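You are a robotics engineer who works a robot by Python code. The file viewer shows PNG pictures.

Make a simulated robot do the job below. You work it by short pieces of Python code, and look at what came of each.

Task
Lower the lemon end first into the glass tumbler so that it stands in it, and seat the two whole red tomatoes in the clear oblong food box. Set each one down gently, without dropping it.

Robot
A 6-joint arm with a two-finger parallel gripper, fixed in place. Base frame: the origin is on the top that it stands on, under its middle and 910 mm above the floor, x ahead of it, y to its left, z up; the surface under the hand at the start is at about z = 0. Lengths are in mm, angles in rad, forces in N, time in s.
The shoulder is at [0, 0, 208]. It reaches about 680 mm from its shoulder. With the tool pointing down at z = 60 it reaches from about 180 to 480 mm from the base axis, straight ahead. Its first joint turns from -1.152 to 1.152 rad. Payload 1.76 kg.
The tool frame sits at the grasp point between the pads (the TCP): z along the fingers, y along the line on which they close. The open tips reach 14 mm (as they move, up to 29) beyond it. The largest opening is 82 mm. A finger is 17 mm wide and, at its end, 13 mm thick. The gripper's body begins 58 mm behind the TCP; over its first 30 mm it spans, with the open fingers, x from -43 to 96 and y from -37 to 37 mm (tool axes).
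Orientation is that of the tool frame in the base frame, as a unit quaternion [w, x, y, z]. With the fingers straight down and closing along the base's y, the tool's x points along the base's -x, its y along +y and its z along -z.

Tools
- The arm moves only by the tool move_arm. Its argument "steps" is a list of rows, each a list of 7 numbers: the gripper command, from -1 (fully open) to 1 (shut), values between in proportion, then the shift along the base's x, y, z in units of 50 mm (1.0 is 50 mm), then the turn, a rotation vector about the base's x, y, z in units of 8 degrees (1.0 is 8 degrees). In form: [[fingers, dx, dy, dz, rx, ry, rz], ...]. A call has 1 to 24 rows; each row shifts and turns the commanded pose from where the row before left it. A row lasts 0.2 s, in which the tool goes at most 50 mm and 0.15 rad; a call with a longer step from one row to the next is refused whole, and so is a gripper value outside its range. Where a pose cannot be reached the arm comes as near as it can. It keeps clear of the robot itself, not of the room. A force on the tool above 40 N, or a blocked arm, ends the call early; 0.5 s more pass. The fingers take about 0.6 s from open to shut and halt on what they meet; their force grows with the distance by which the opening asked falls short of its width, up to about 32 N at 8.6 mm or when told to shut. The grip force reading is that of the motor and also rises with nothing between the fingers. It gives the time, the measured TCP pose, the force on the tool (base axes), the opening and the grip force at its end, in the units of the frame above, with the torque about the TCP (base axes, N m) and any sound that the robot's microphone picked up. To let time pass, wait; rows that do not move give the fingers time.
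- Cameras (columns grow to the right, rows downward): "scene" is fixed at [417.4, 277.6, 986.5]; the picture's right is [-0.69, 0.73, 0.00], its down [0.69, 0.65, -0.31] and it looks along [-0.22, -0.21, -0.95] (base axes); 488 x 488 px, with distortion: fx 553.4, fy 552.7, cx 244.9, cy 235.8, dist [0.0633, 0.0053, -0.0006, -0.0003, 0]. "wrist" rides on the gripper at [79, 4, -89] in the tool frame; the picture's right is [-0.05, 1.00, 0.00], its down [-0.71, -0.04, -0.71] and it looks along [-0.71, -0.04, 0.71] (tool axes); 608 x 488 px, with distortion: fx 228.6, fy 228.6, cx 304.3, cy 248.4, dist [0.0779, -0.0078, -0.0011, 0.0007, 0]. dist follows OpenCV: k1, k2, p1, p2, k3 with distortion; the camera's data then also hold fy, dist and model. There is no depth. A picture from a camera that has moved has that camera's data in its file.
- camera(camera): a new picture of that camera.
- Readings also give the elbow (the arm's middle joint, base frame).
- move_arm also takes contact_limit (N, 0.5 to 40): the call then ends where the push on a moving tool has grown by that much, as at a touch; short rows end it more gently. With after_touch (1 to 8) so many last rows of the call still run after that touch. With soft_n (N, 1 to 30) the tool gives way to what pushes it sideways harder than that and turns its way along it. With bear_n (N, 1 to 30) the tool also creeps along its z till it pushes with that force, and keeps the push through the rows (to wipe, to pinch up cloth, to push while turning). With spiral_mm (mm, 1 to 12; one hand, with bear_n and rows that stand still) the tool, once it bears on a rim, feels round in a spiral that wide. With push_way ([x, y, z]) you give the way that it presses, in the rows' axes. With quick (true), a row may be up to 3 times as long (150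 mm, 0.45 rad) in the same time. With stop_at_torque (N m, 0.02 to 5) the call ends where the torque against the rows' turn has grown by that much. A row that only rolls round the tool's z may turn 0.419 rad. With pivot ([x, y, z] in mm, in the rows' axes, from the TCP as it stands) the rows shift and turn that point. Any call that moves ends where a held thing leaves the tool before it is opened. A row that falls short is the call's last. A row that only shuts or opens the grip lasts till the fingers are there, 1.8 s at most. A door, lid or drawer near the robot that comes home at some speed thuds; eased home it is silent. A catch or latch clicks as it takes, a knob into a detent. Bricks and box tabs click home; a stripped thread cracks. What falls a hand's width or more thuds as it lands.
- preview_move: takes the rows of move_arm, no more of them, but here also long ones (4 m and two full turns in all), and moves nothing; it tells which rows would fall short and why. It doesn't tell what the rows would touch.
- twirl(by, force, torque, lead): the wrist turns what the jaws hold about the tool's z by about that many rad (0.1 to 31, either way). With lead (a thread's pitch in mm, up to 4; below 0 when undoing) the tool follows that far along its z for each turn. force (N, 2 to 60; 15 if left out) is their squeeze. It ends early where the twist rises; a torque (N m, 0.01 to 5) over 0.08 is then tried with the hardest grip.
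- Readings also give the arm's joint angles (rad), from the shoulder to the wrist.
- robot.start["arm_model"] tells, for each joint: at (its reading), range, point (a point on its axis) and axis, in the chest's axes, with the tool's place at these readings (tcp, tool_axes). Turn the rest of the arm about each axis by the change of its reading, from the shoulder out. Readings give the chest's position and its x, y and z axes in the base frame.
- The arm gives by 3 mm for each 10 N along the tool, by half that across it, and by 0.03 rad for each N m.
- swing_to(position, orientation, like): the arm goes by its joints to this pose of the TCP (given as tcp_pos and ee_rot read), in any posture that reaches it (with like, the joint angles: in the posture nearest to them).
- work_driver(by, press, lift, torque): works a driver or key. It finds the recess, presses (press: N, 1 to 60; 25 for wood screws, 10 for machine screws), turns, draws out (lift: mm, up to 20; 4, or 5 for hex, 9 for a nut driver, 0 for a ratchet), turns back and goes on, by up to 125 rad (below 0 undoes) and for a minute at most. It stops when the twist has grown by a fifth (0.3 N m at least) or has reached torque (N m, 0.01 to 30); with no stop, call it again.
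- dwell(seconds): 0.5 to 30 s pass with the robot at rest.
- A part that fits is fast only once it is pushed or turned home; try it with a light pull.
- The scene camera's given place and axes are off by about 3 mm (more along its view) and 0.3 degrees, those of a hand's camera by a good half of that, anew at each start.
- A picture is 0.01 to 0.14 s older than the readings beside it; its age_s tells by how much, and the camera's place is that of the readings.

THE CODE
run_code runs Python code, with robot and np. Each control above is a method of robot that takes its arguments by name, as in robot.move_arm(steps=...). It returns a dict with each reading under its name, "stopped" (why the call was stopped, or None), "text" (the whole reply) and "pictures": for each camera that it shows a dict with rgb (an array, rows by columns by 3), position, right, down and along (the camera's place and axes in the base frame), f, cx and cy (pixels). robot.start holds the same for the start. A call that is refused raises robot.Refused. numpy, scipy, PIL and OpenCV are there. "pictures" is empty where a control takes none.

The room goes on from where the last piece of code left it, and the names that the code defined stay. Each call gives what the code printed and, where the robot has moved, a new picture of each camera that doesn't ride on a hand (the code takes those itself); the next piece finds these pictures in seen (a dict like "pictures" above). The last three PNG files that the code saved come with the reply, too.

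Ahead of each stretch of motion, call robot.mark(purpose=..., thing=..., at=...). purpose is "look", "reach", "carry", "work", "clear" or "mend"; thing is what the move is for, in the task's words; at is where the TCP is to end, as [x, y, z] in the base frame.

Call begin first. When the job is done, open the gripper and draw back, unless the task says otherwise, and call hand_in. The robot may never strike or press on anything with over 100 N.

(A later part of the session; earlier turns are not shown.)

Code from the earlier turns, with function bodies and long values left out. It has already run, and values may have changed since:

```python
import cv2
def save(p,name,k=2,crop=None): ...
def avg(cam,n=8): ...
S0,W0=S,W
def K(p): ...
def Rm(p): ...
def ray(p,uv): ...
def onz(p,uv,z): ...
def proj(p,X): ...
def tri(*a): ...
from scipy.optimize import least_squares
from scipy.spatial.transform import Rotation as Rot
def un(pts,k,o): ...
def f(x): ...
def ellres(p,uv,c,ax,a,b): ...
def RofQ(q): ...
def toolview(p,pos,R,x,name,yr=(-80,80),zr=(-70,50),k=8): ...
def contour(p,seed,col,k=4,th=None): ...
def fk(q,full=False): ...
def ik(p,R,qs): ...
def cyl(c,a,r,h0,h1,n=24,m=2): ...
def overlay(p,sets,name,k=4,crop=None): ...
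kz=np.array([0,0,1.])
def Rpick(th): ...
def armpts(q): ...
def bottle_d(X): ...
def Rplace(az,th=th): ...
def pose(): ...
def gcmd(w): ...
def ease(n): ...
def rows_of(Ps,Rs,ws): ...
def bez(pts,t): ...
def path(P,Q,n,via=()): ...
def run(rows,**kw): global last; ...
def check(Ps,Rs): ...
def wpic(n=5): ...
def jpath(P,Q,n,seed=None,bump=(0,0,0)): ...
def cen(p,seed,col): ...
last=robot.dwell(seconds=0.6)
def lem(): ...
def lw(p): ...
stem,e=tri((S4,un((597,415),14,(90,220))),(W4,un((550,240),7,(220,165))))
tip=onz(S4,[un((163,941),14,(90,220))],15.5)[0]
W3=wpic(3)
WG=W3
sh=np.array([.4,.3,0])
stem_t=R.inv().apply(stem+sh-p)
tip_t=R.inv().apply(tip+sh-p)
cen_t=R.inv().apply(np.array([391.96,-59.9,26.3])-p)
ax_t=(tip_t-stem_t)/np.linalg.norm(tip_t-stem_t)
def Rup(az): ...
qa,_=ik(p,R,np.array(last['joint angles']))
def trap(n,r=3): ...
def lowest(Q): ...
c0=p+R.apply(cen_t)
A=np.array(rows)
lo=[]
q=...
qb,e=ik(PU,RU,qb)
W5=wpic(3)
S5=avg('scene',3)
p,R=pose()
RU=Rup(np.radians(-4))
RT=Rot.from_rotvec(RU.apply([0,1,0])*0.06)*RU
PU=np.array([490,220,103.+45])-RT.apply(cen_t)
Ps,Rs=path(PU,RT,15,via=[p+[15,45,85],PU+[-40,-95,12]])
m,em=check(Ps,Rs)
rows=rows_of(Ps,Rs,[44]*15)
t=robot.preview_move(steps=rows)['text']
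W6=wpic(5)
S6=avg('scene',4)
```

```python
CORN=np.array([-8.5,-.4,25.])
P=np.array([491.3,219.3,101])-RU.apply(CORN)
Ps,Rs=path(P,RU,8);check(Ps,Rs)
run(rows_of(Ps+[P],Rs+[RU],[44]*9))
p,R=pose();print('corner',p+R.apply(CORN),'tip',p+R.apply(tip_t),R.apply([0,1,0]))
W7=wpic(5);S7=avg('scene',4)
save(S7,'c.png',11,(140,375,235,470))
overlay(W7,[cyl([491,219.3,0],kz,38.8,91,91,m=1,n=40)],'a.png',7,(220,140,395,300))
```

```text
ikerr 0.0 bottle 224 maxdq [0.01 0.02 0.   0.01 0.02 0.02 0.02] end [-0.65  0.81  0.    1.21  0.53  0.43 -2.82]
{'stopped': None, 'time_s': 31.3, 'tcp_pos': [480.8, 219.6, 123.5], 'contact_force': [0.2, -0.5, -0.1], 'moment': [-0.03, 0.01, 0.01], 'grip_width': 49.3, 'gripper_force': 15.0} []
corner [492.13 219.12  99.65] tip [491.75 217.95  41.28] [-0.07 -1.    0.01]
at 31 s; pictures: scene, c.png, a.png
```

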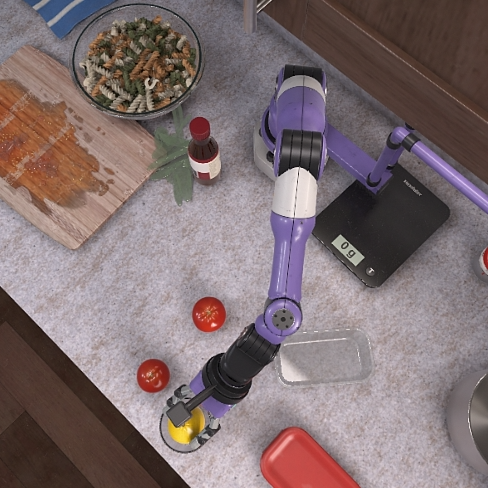

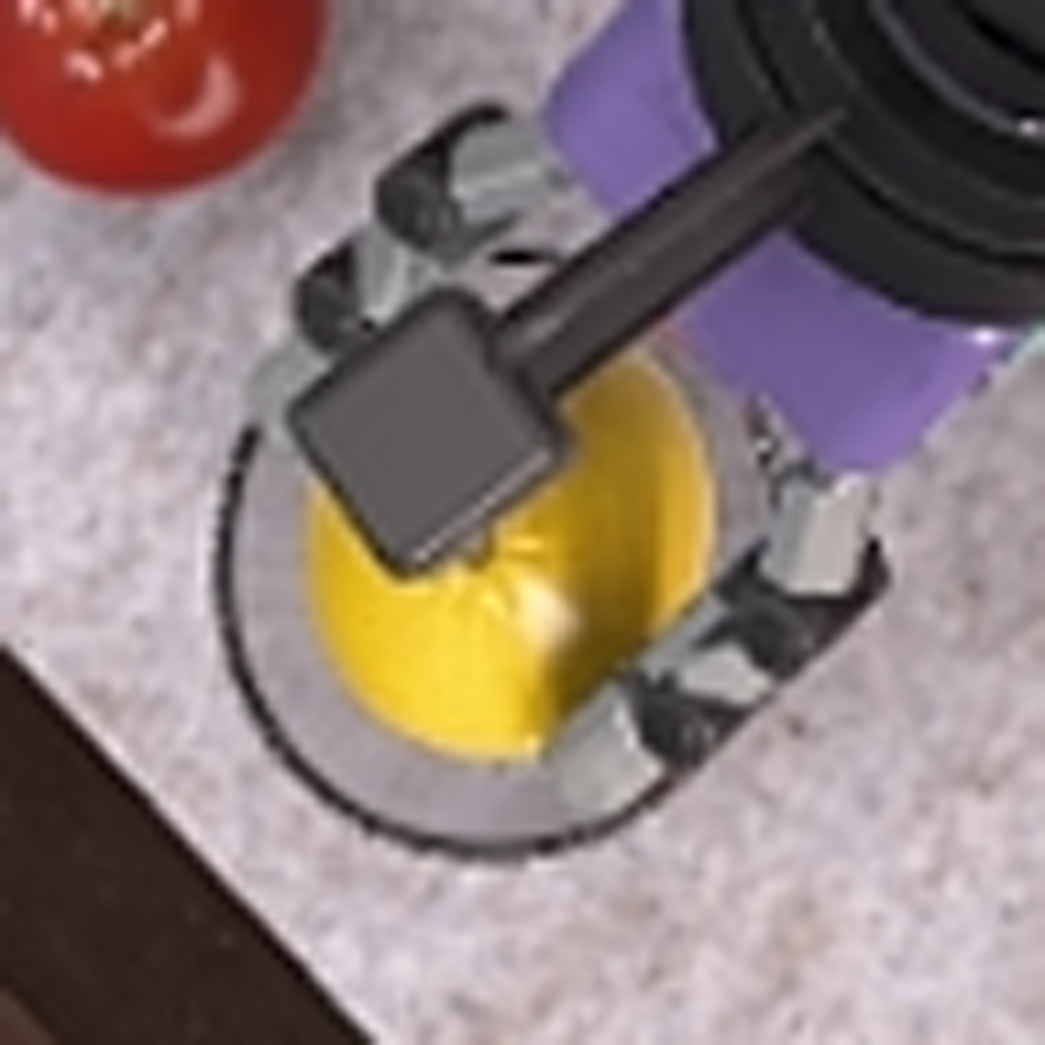

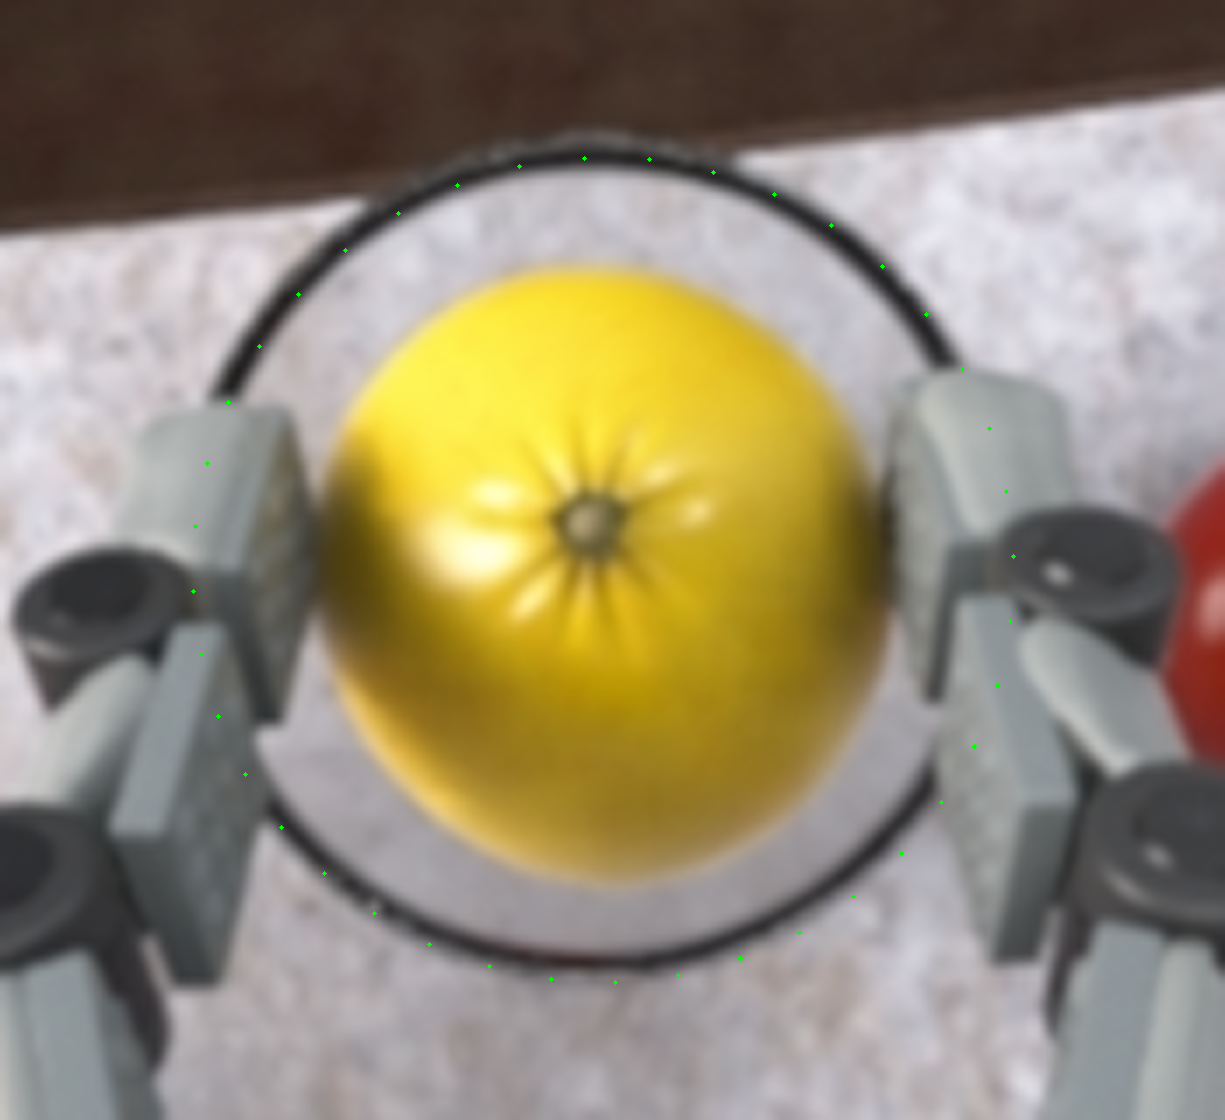

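```python
g=gcmd(44)
rows=[[g,0,.3/50,-2.5/50,0,0,0]]*2+[[g,0,0,-1.8/50,0,0,0]]*2+[[g,0,0,-1.0/50,0,0,0]]*16
run(rows,contact_limit=2.0)
p,R=pose();print('corner',p+R.apply(CORN),'tip',p+R.apply(tip_t))
W8=wpic(4);S8=avg('scene',4)
save(S8,'c.png',11,(140,375,235,470))
overlay(W8,[cyl([492,219.7,0],kz,38.0,91,91,m=1,n=40)],'a.png',7,(220,140,395,300))
```

```text
{'stopped': "stopped in row 9: the force on the tool changed by as much as was asked; the commanded pose now lies on the row's line, as far along as the tool got", 'time_s': 33.6, 'tcp_pos': [480.9, 218.3, 113.0], 'contact_force': [1.4, 0.0, -0.7], 'moment': [-0.01, -0.04, 0.01], 'grip_width': 49.3, 'gripper_force': 14.8} []
corner [492.23 217.76  89.15] tip [491.85 216.54  30.78]
at 34 s; pictures: scene, c.png, a.png
```

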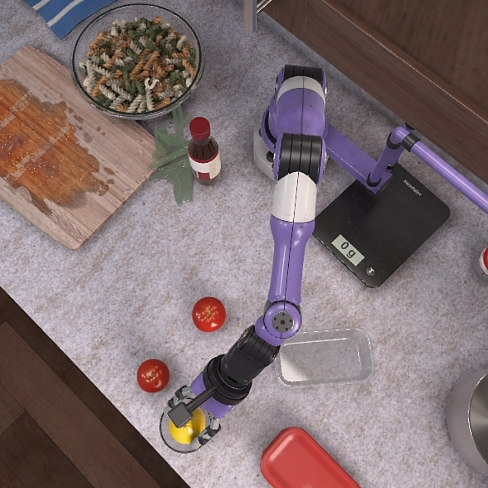

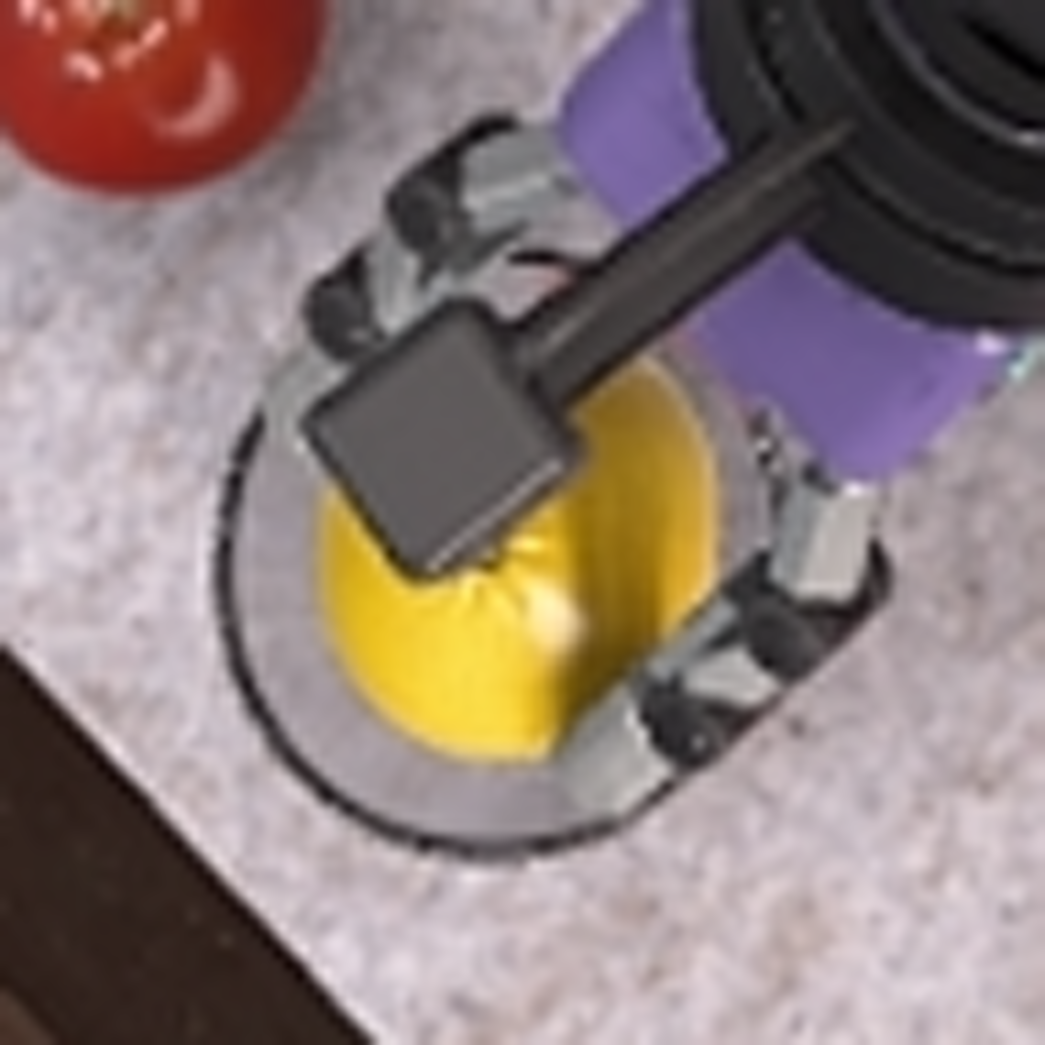

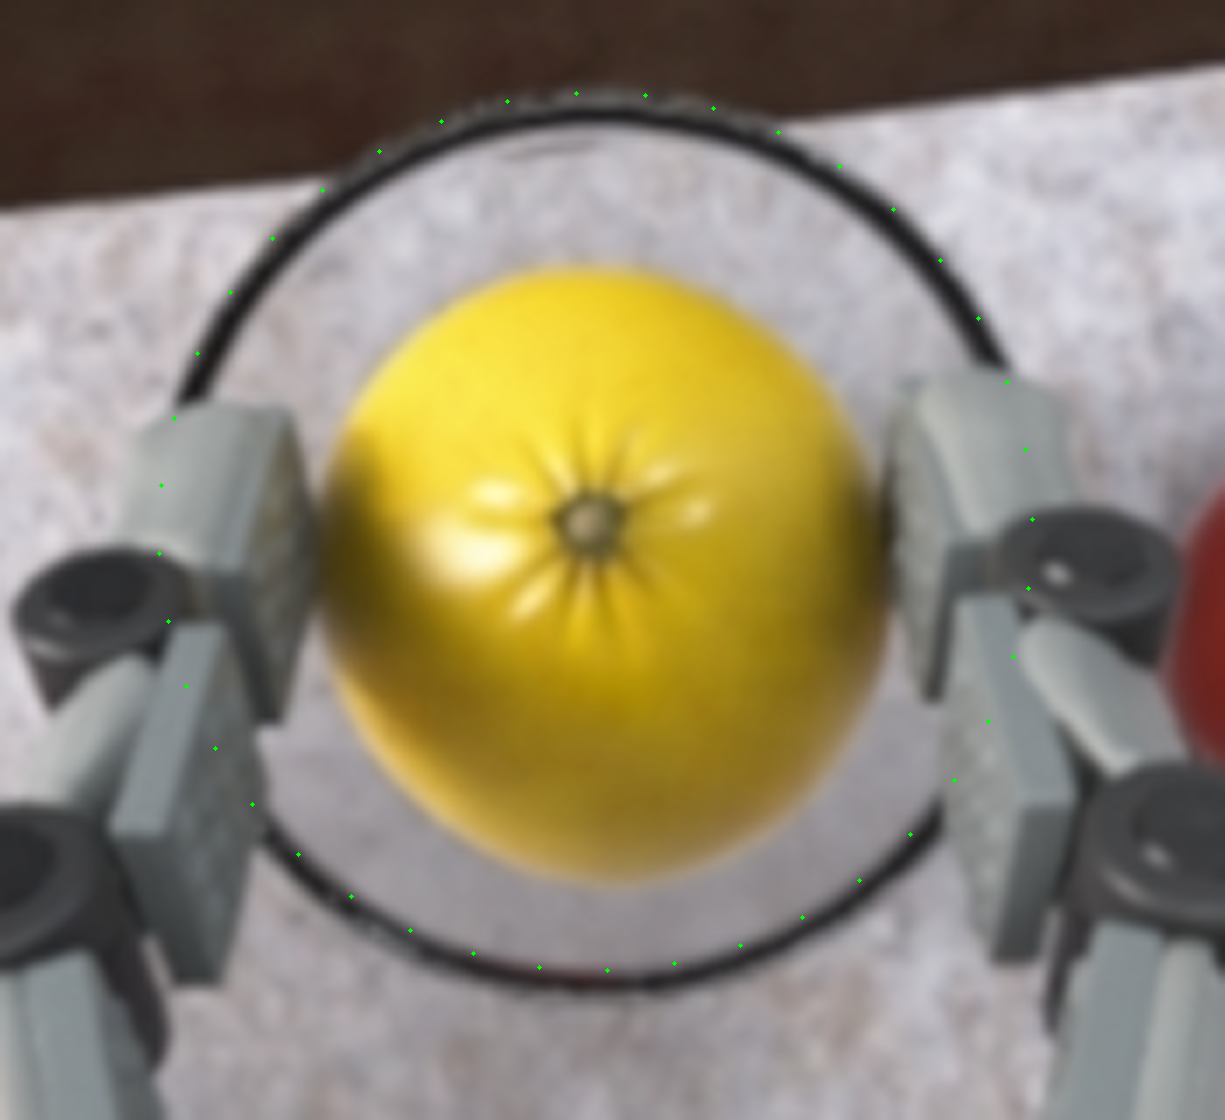

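```python
def rimfit(p,c0=(305.4,218.6),r0=62):
    G=p['rgb'].astype(np.float32).mean(2);pts=[]
    for a in list(range(-150,-28,4))+list(range(44,138,4)):
        a=np.radians(a);r=np.arange(r0-9,r0+9,.1);U=c0[0]+r*np.cos(a);V=c0[1]+r*np.sin(a)
        v=cv2.remap(G,U[None].astype(np.float32),V[None].astype(np.float32),cv2.INTER_CUBIC)[0];i=v.argmin();pts.append((U[i],V[i]))
    pts=np.array(pts)
    r=least_squares(lambda x:np.linalg.norm(onz(p,pts,x[2])[:,:2]-x[:2],axis=1)-38.3,[491,219,91],loss='soft_l1',f_scale=.3)
    return r.x,p['tcp']+p['R'].apply(CORN)-r.x,np.median(abs(r.fun))
print(rimfit(W7,r0=58),rimfit(W8))
run([[g,0,0,-.8/50,0,0,0]]*16,contact_limit=3.5)
p,R=pose();print('corner',p+R.apply(CORN),'tip',p+R.apply(tip_t))
W9=wpic(4);S9=avg('scene',4);print(rimfit(W9,r0=65))
save(S9,'c.png',11,(140,375,235,470));save(W9,'a.png',7,(220,140,395,300))
```

```text
(array([492.19, 220.18,  89.65]), array([-0.06, -1.06, 10.  ]), np.float64(0.05616179221202344)) (array([490.75, 219.57,  88.82]), array([ 1.48, -1.81,  0.33]), np.float64(0.06370791517463203))
{'stopped': "stopped in row 4: the force on the tool changed by as much as was asked; the commanded pose now lies on the row's line, as far along as the tool got", 'time_s': 34.9, 'tcp_pos': [480.8, 218.2, 112.7], 'contact_force': [1.5, -0.3, 0.0], 'moment': [-0.08, 0.01, 0.0], 'grip_width': 49.3, 'gripper_force': 15.4} []
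corner [492.08 217.61  88.83] tip [491.59 216.28  30.46]
(array([490.65, 219.53,  88.98]), array([ 1.43, -1.92, -0.15]), np.float64(0.09166002203090073))
at 35 s; pictures: scene, c.png, a.png
```

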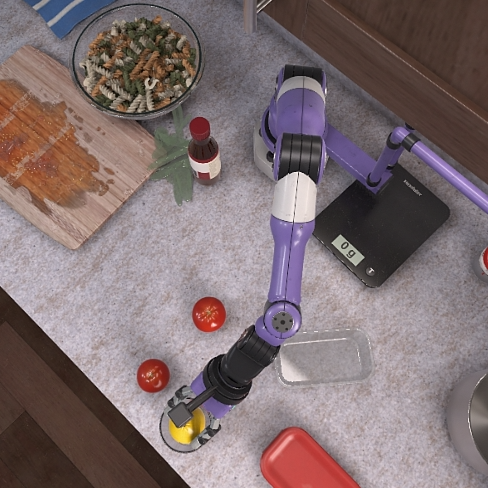

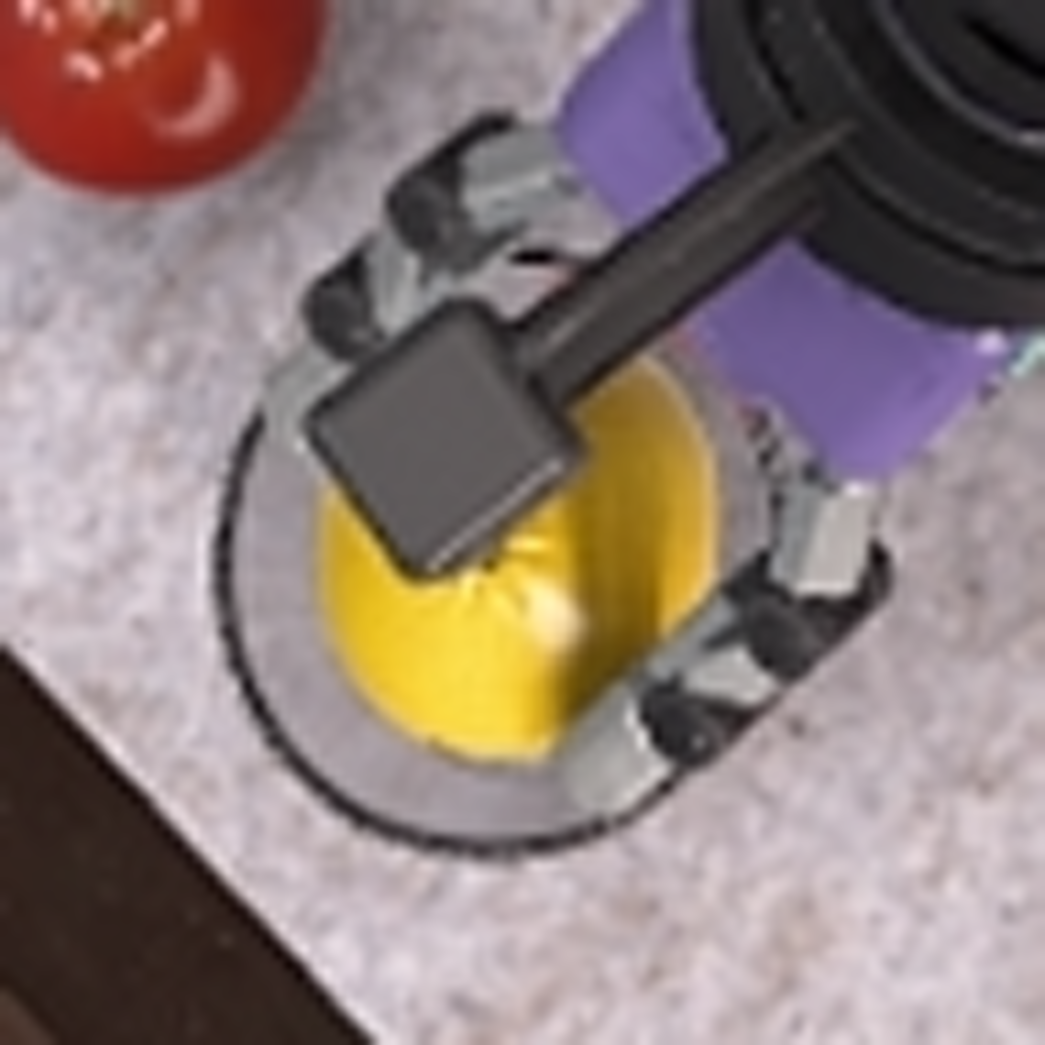

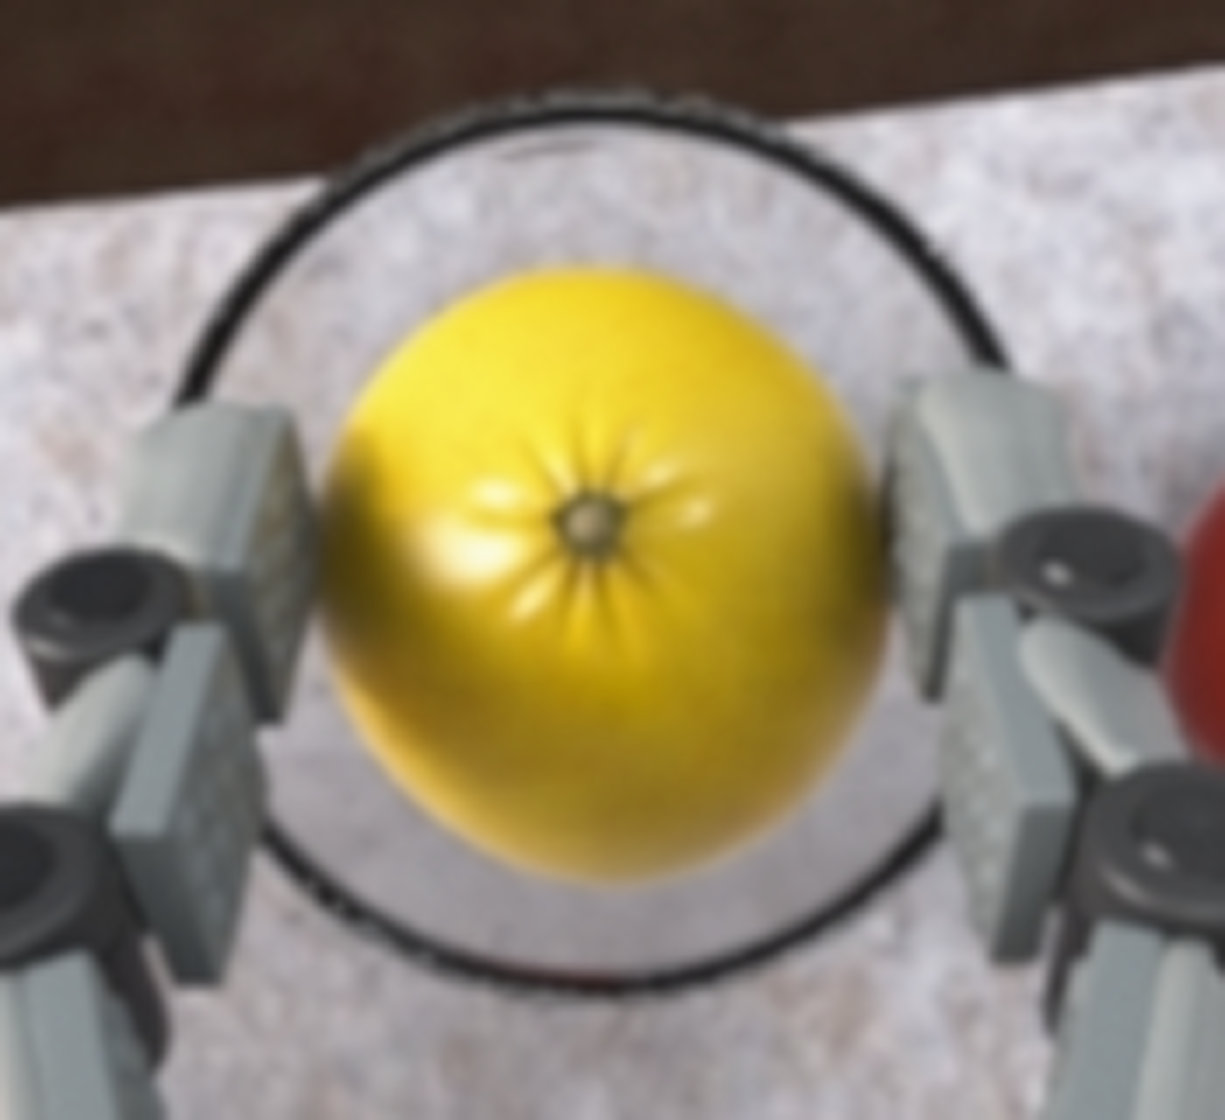

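```python
run([[g,0,1.1/50,0,0,0,0],[g,0,1.0/50,-.3/50,0,0,0]]+[[g,0,0,-.8/50,0,0,0]]*16,contact_limit=3.5)
p,R=pose();print('corner',p+R.apply(CORN),'tip',p+R.apply(tip_t))
W9=wpic(4);S9=avg('scene',4);print(rimfit(W9,r0=65))
save(S9,'c.png',11,(140,375,235,470));save(W9,'a.png',7,(220,140,395,300))
```

```text
{'stopped': "stopped in row 5: the force on the tool changed by as much as was asked; the commanded pose now lies on the row's line, as far along as the tool got", 'time_s': 36.3, 'tcp_pos': [478.7, 220.5, 113.4], 'contact_force': [-0.2, -0.4, 0.0], 'moment': [0.04, 0.03, 0.02], 'grip_width': 49.3, 'gripper_force': 14.7} []
corner [490.03 220.07  89.55] tip [489.66 219.06  31.18]
(array([492.08, 219.3 ,  90.53]), array([-2.05,  0.76, -0.98]), np.float64(0.07890596519617787))
at 36 s; pictures: scene, c.png, a.png
```

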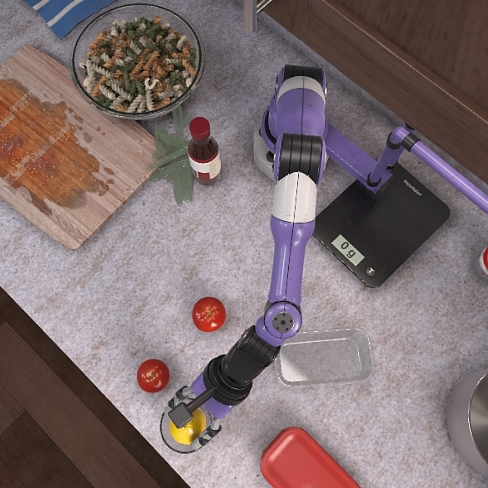

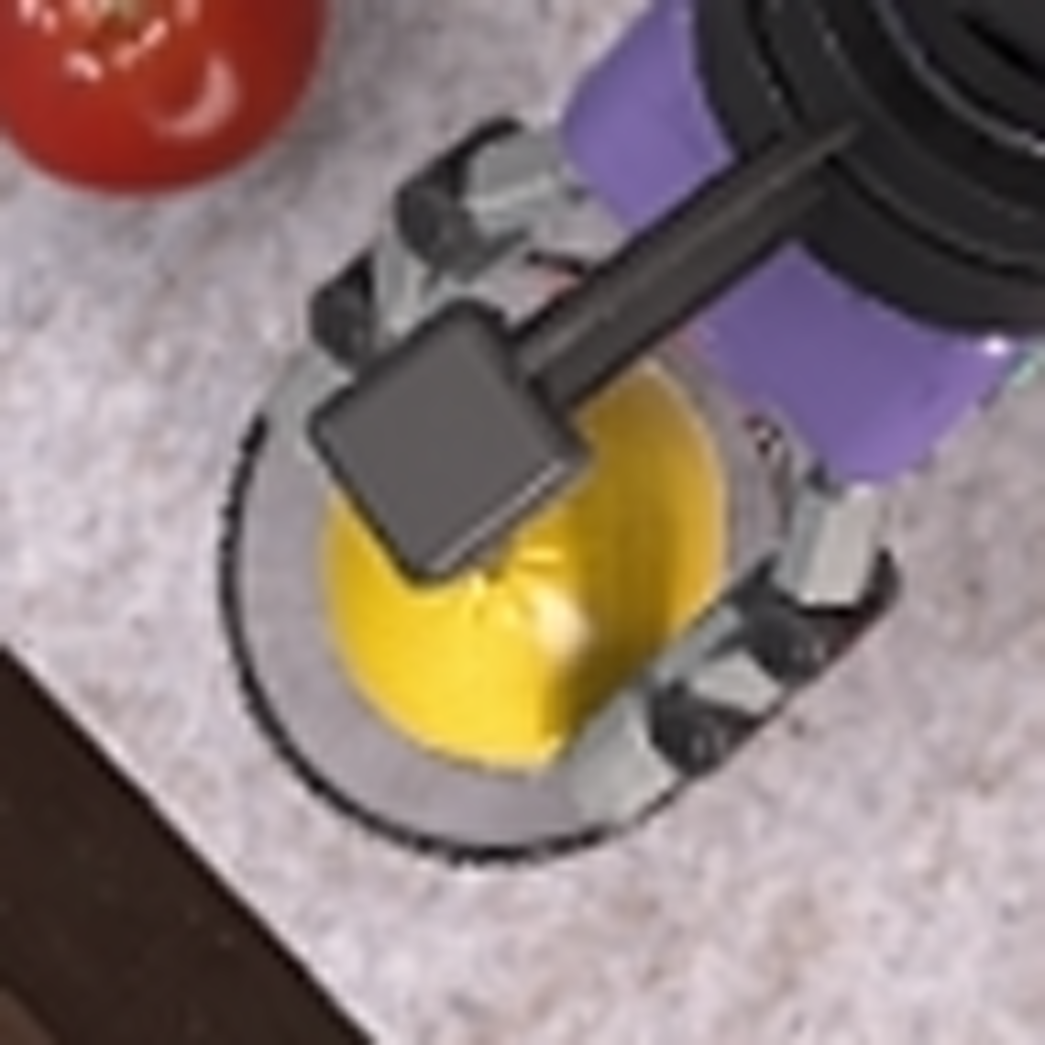

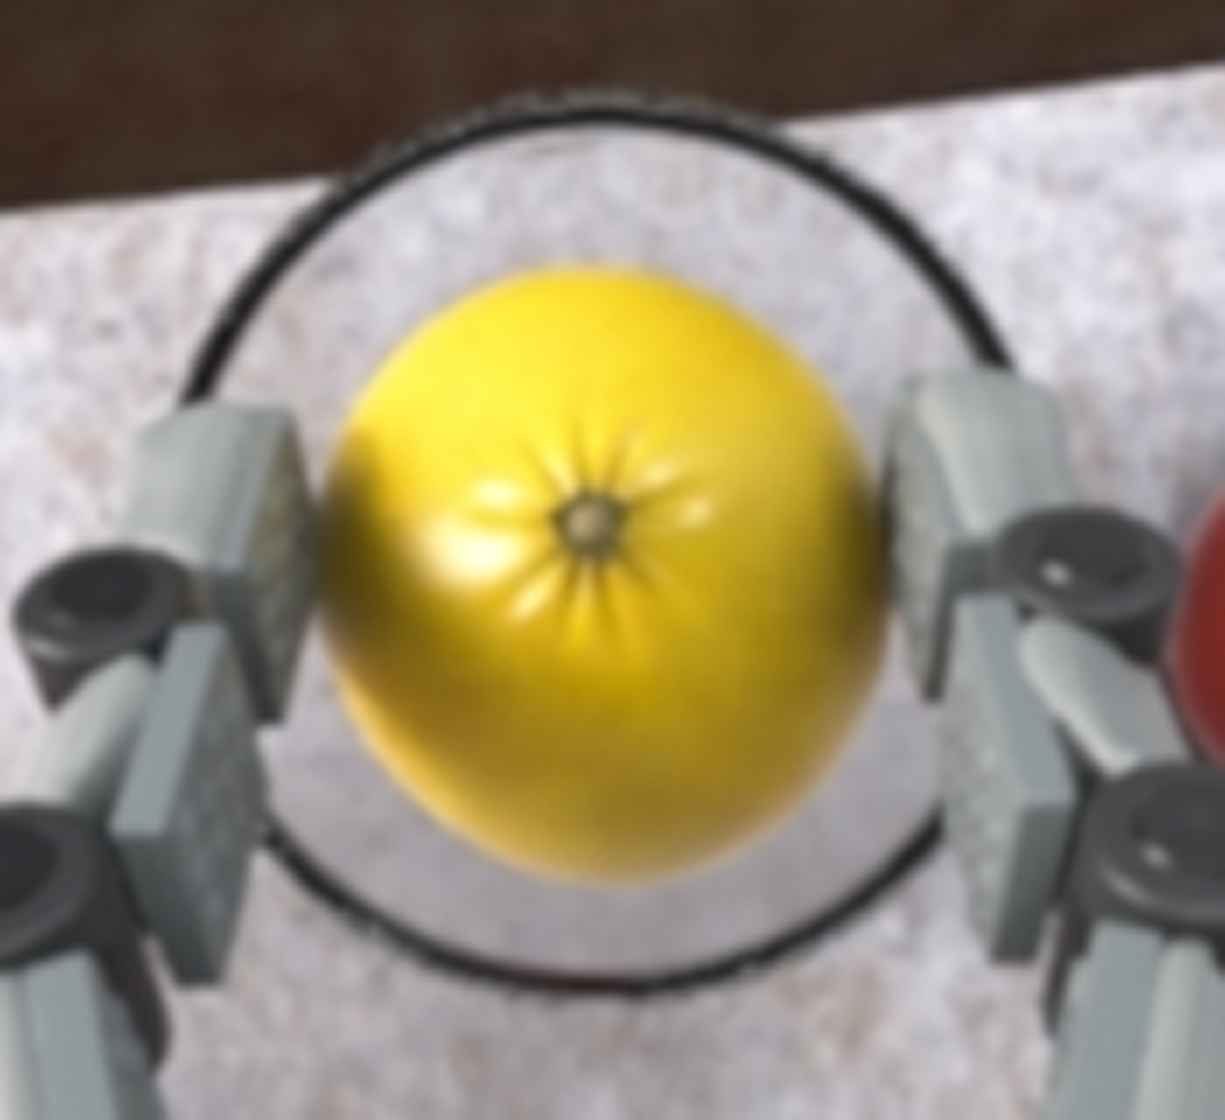

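```python
p,R=pose();C=p+R.apply(CORN);ey=-R.apply([0,1,0]);ey[2]=0;ey/=np.linalg.norm(ey);ex=np.cross(ey,kz)
Ps=[];Rs=[]
for m_,b,dz in [(0.3,0,1.5),(2.2,.5,2),(3.8,1.5,2),(4.0,3,1.8),(4.1,4.5,1.6),(4.1,6,1.4),(4.2,7.3,1.2),(4.2,8.5,1),(4.2,8.5,.3),(4.2,8.5,-.4),(4.2,8.5,-1.1),(4.2,8.5,-1.8)]:
    Q=Rot.from_rotvec(ex*np.radians(b))*R
    Ps.append(C+ey*m_+kz*(dz-33*np.tan(np.radians(b)))-Q.apply(CORN));Rs.append(Q)
check(Ps,Rs);rows=rows_of(Ps,Rs,[44]*len(Ps));t=robot.preview_move(steps=rows)['text'];print(t);assert 'every row' in t
robot.mark(purpose='carry',thing='lemon',at=Ps[-3].tolist())
run(rows,contact_limit=3.0)
p,R=pose();print('corner',p+R.apply(CORN),'tip',p+R.apply(tip_t),R.apply(ax_t))
W9=wpic(4);S9=avg('scene',4);print(rimfit(W9,(310,218.6),r0=66))
save(S9,'c.png',11,(140,375,235,470));save(W9,'a.png',7,(220,140,395,300))
```

```text
ikerr 0.0 bottle 219 maxdq [0.01 0.01 0.   0.03 0.03 0.02 0.03] end [-0.6   0.78  0.    1.35  0.37  0.28 -2.66]
every row is in reach
{'stopped': "stopped in row 8: the force on the tool changed by as much as was asked; the commanded pose now lies on the row's line, as far along as the tool got", 'time_s': 38.5, 'tcp_pos': [479.4, 223.1, 112.0], 'contact_force': [0.2, -0.3, 0.6], 'moment': [0.07, 0.01, -0.01], 'grip_width': 49.3, 'gripper_force': 15.1} []
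corner [490.97 225.43  88.38] tip [491.18 231.21  30.28] [ 0.01  0.12 -0.99]
(array([491.03, 220.43,  90.21]), array([-0.06,  5.  , -1.83]), np.float64(0.08495341903842757))
at 38 s; pictures: scene, c.png, a.png
```

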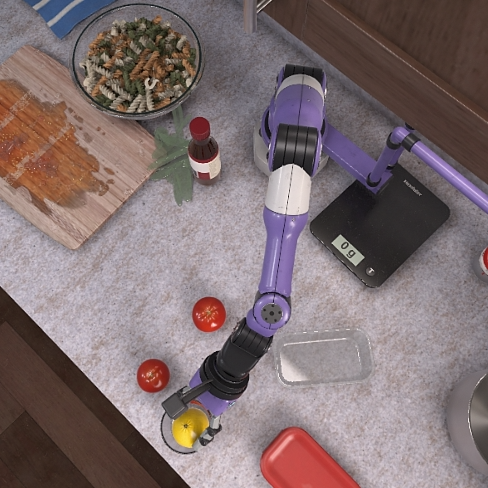

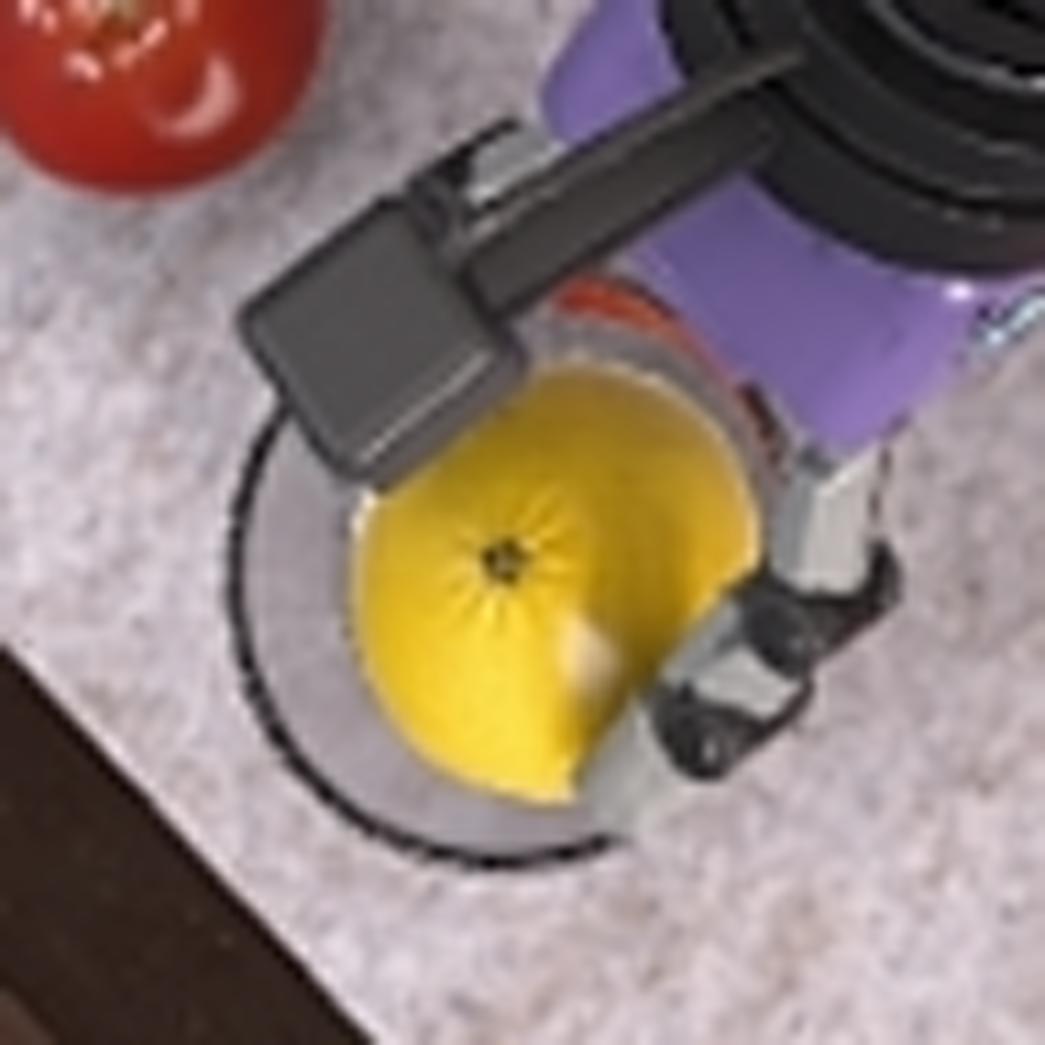

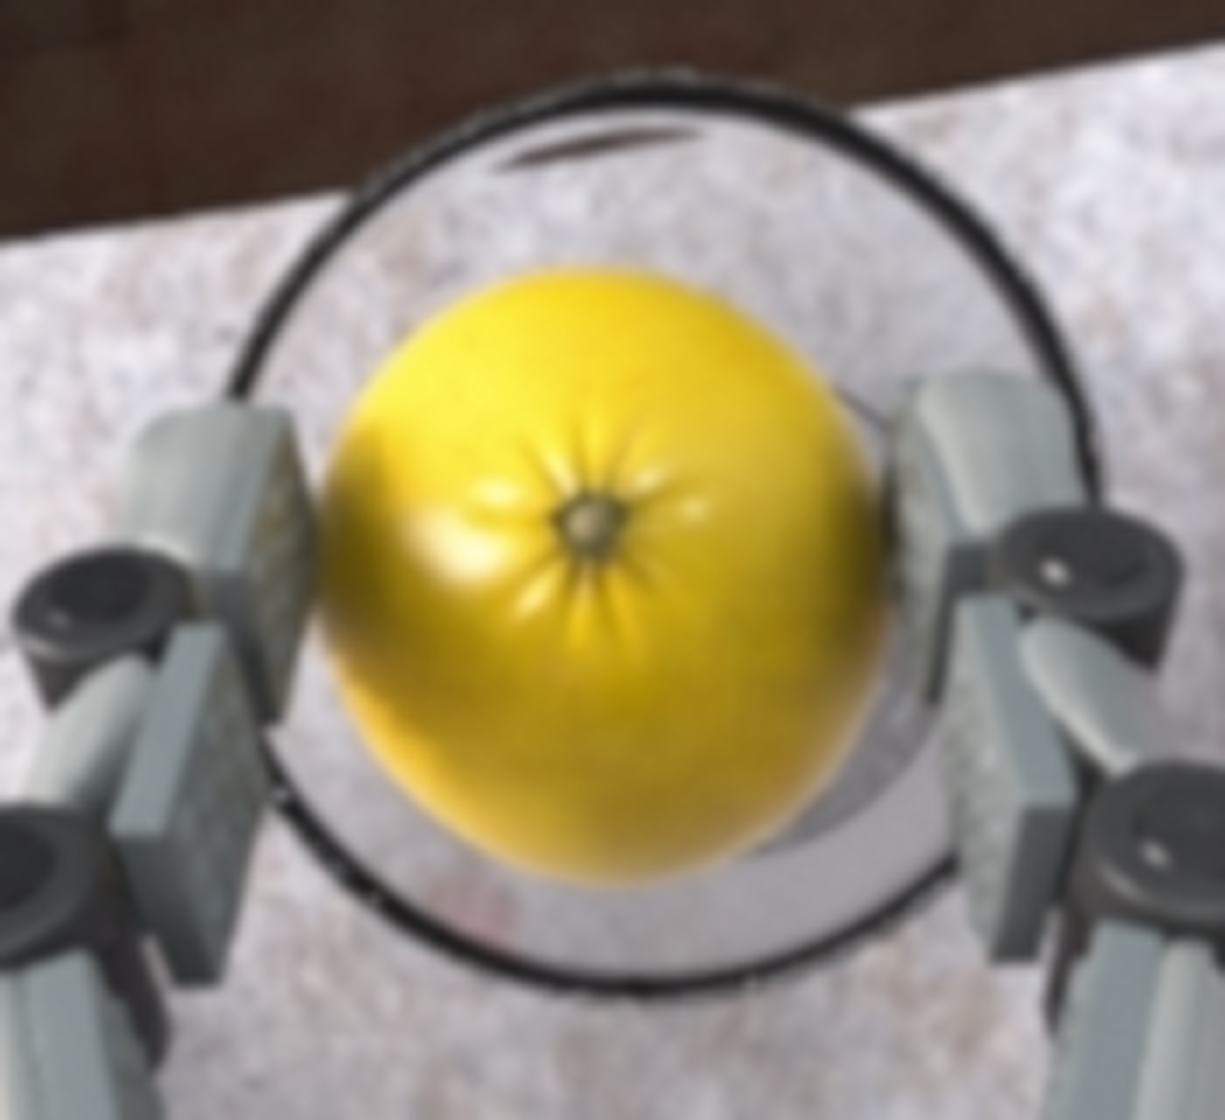

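```python
def camcorner(p):
    ct=RofQ(robot.start['ee_rot']).inv().apply(W0['position']-np.array([294.1,-24,282.7]));return p['position']+p['R'].apply(CORN-ct)
print(camcorner(W8)-rimfit(W8)[0],camcorner(W9)-rimfit(W9,(313,218),r0=64)[0])
p,R=pose();C=p+R.apply(CORN);Ps=[];Rs=[]
for m_,b,dz in [(-.3,1,.3),(-.7,2,.2),(-1.1,2.6,-.2),(-1.1,2.6,-.8),(-1.1,2.6,-1.4),(-1.1,2.6,-2),(-1.1,2.6,-2.6)]:
    Q=Rot.from_rotvec(ex*np.radians(b))*R
    Ps.append(C+ey*m_+kz*(dz-32*np.tan(np.radians(b)))-Q.apply(CORN));Rs.append(Q)
run(rows_of(Ps,Rs,[44]*len(Ps)),contact_limit=3.0)
p,R=pose();print('corner',p+R.apply(CORN),'tip',p+R.apply(tip_t),R.apply(ax_t))
W10=wpic(4);S9=avg('scene',4);print(camcorner(W10)-rimfit(W10,(313,218),r0=65)[0])
save(S9,'c.png',11,(140,375,235,470));save(W10,'a.png',7,(220,140,395,300))
```

```text
[ 0.53 -0.35 -0.07] [ 0.18  3.25 -3.11]
{'stopped': "stopped in row 7: the force on the tool changed by as much as was asked; the commanded pose now lies on the row's line, as far along as the tool got", 'time_s': 40.3, 'tcp_pos': [480.2, 221.4, 111.1], 'contact_force': [-0.3, 0.6, 0.1], 'moment': [0.05, -0.03, 0.01], 'grip_width': 49.3, 'gripper_force': 15.7} []
corner [491.95 225.05  87.73] tip [492.61 234.05  30.05] [ 0.02  0.17 -0.98]
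[ 0.85  4.39 -4.15]
at 40 s; pictures: scene, c.png, a.png
```

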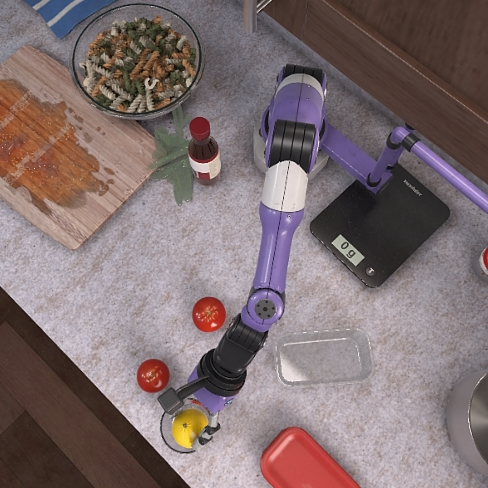

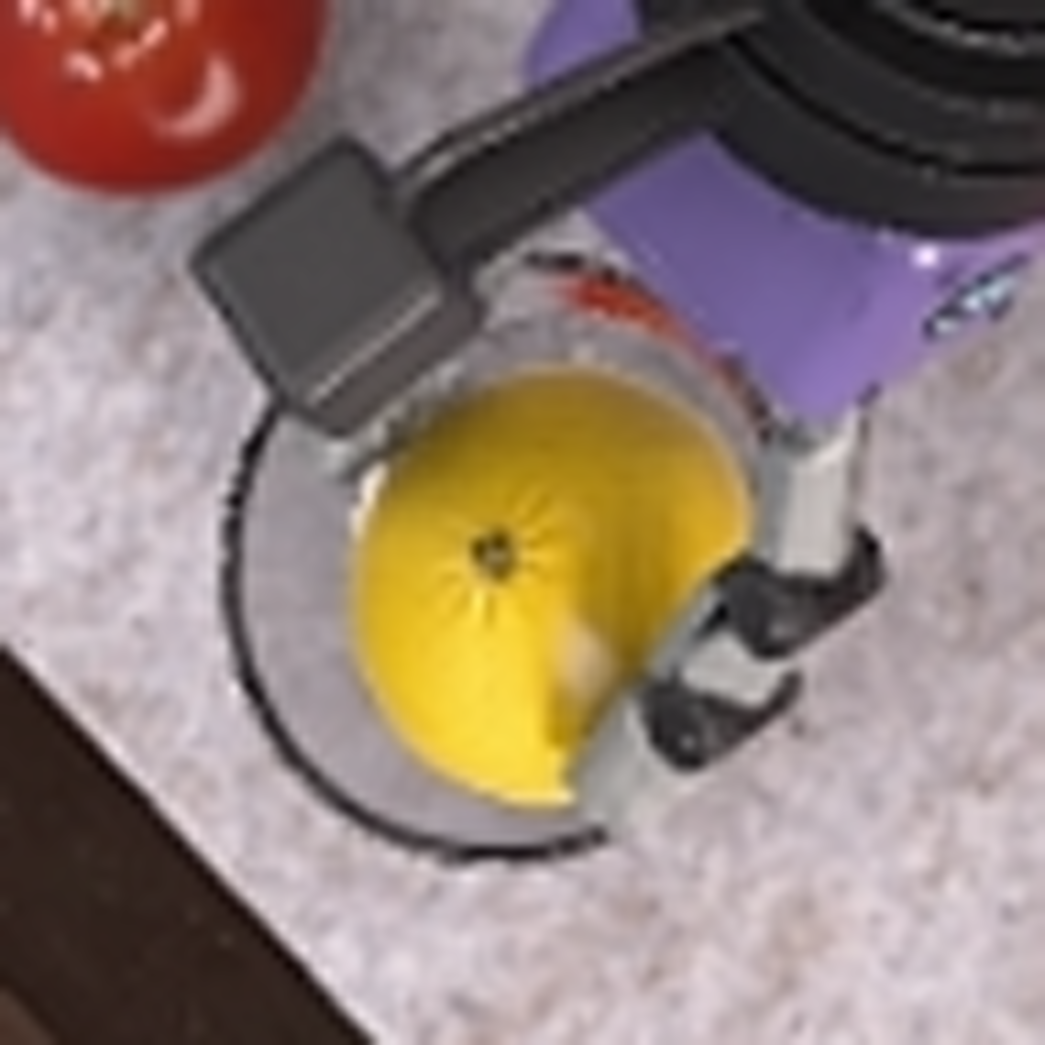

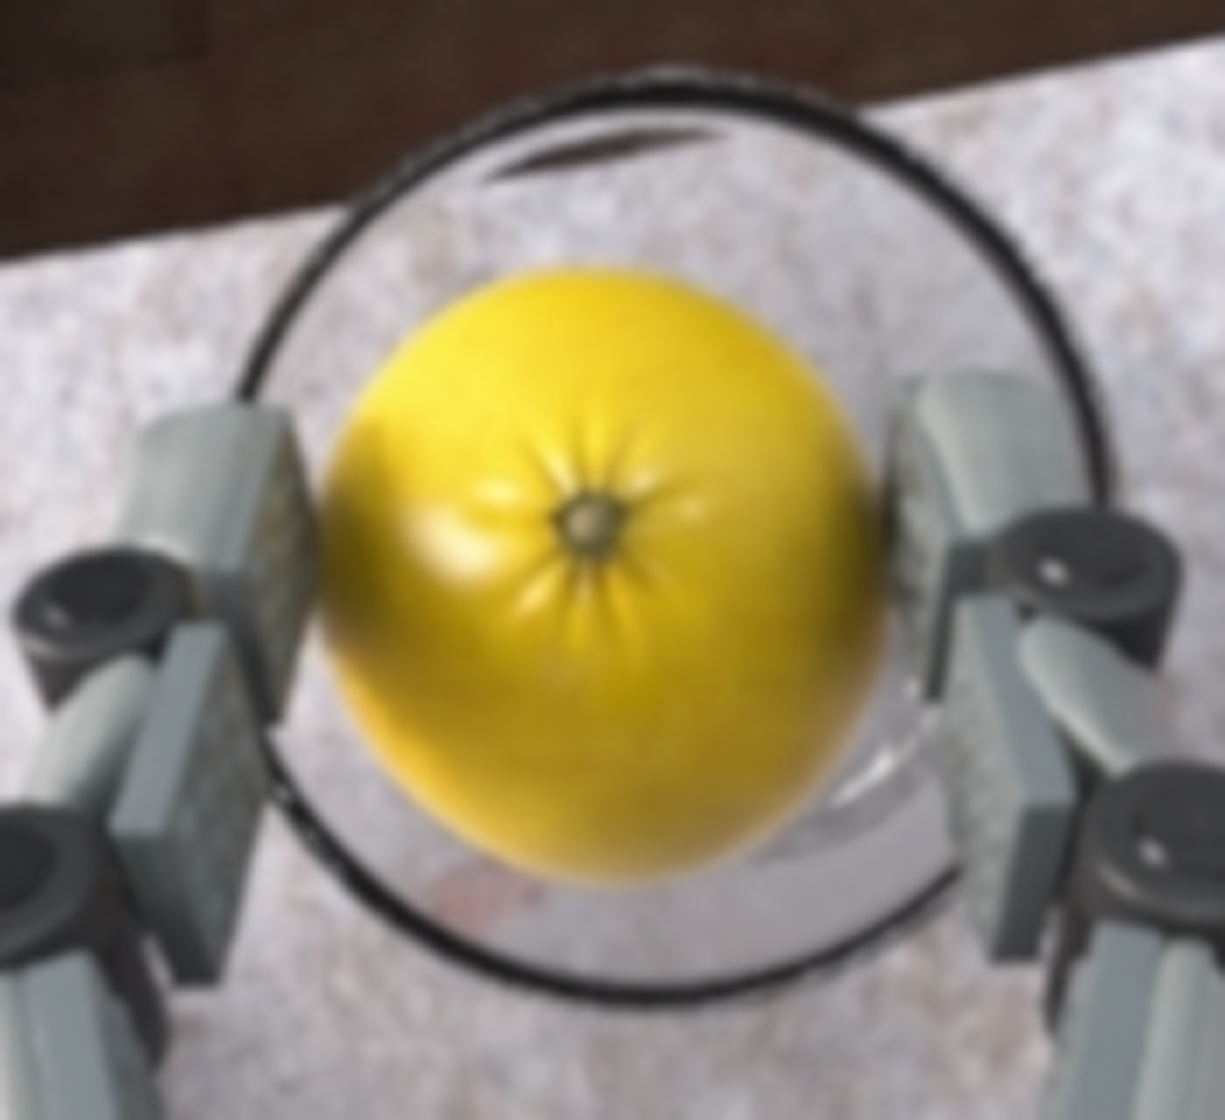

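```python
p,R=pose()
robot.mark(purpose='clear',thing='lemon',at=(p+[-10,-8,40]).tolist())
run([[gcmd(48),0,0,0,0,0,0],[gcmd(51.5),0,0,0,0,0,0],[gcmd(51.5),0,0,0,0,0,0],[gcmd(51.5),0,0,0,0,0,0]]);print(last['text'])
W11=wpic(4);S11=avg('scene',4)
save(S11,'c.png',11,(140,375,235,470));save(W11,'a.png',7,(220,140,395,300))
```

```text
{'stopped': None, 'time_s': 41.2, 'tcp_pos': [479.7, 221.8, 109.8], 'contact_force': [0.6, -0.8, 1.8], 'moment': [0.06, -0.06, 0.01], 'grip_width': 51.6, 'gripper_force': 0.1} []
time_s: 41.2
tcp_pos: [479.7, 221.8, 109.8]
ee_rot: [-0.066, 0.92, -0.063, 0.38]
contact_force: [0.6, -0.8, 1.8]
mean force: [-0.12, -0.4, 1.13]
moment: [0.06, -0.06, 0.01]
grip_width: 51.6
gripper_force: 0.1
joint angles: [-0.586, 0.766, 0.0, 1.365, 0.351, 0.262, -2.642]
elbow: [148.9, 98.5, 357.3]
joints allow a turn about the tool's z of: [5.585, -0.349]
chest position: [0.1, 0.0, 207.3]
chest axes: [[1.0, 0.0, 0.0], [0.0, 1.0, 0.0], [0.0, 0.0, 1.0]]
at 41 s; pictures: scene, c.png, a.png
```

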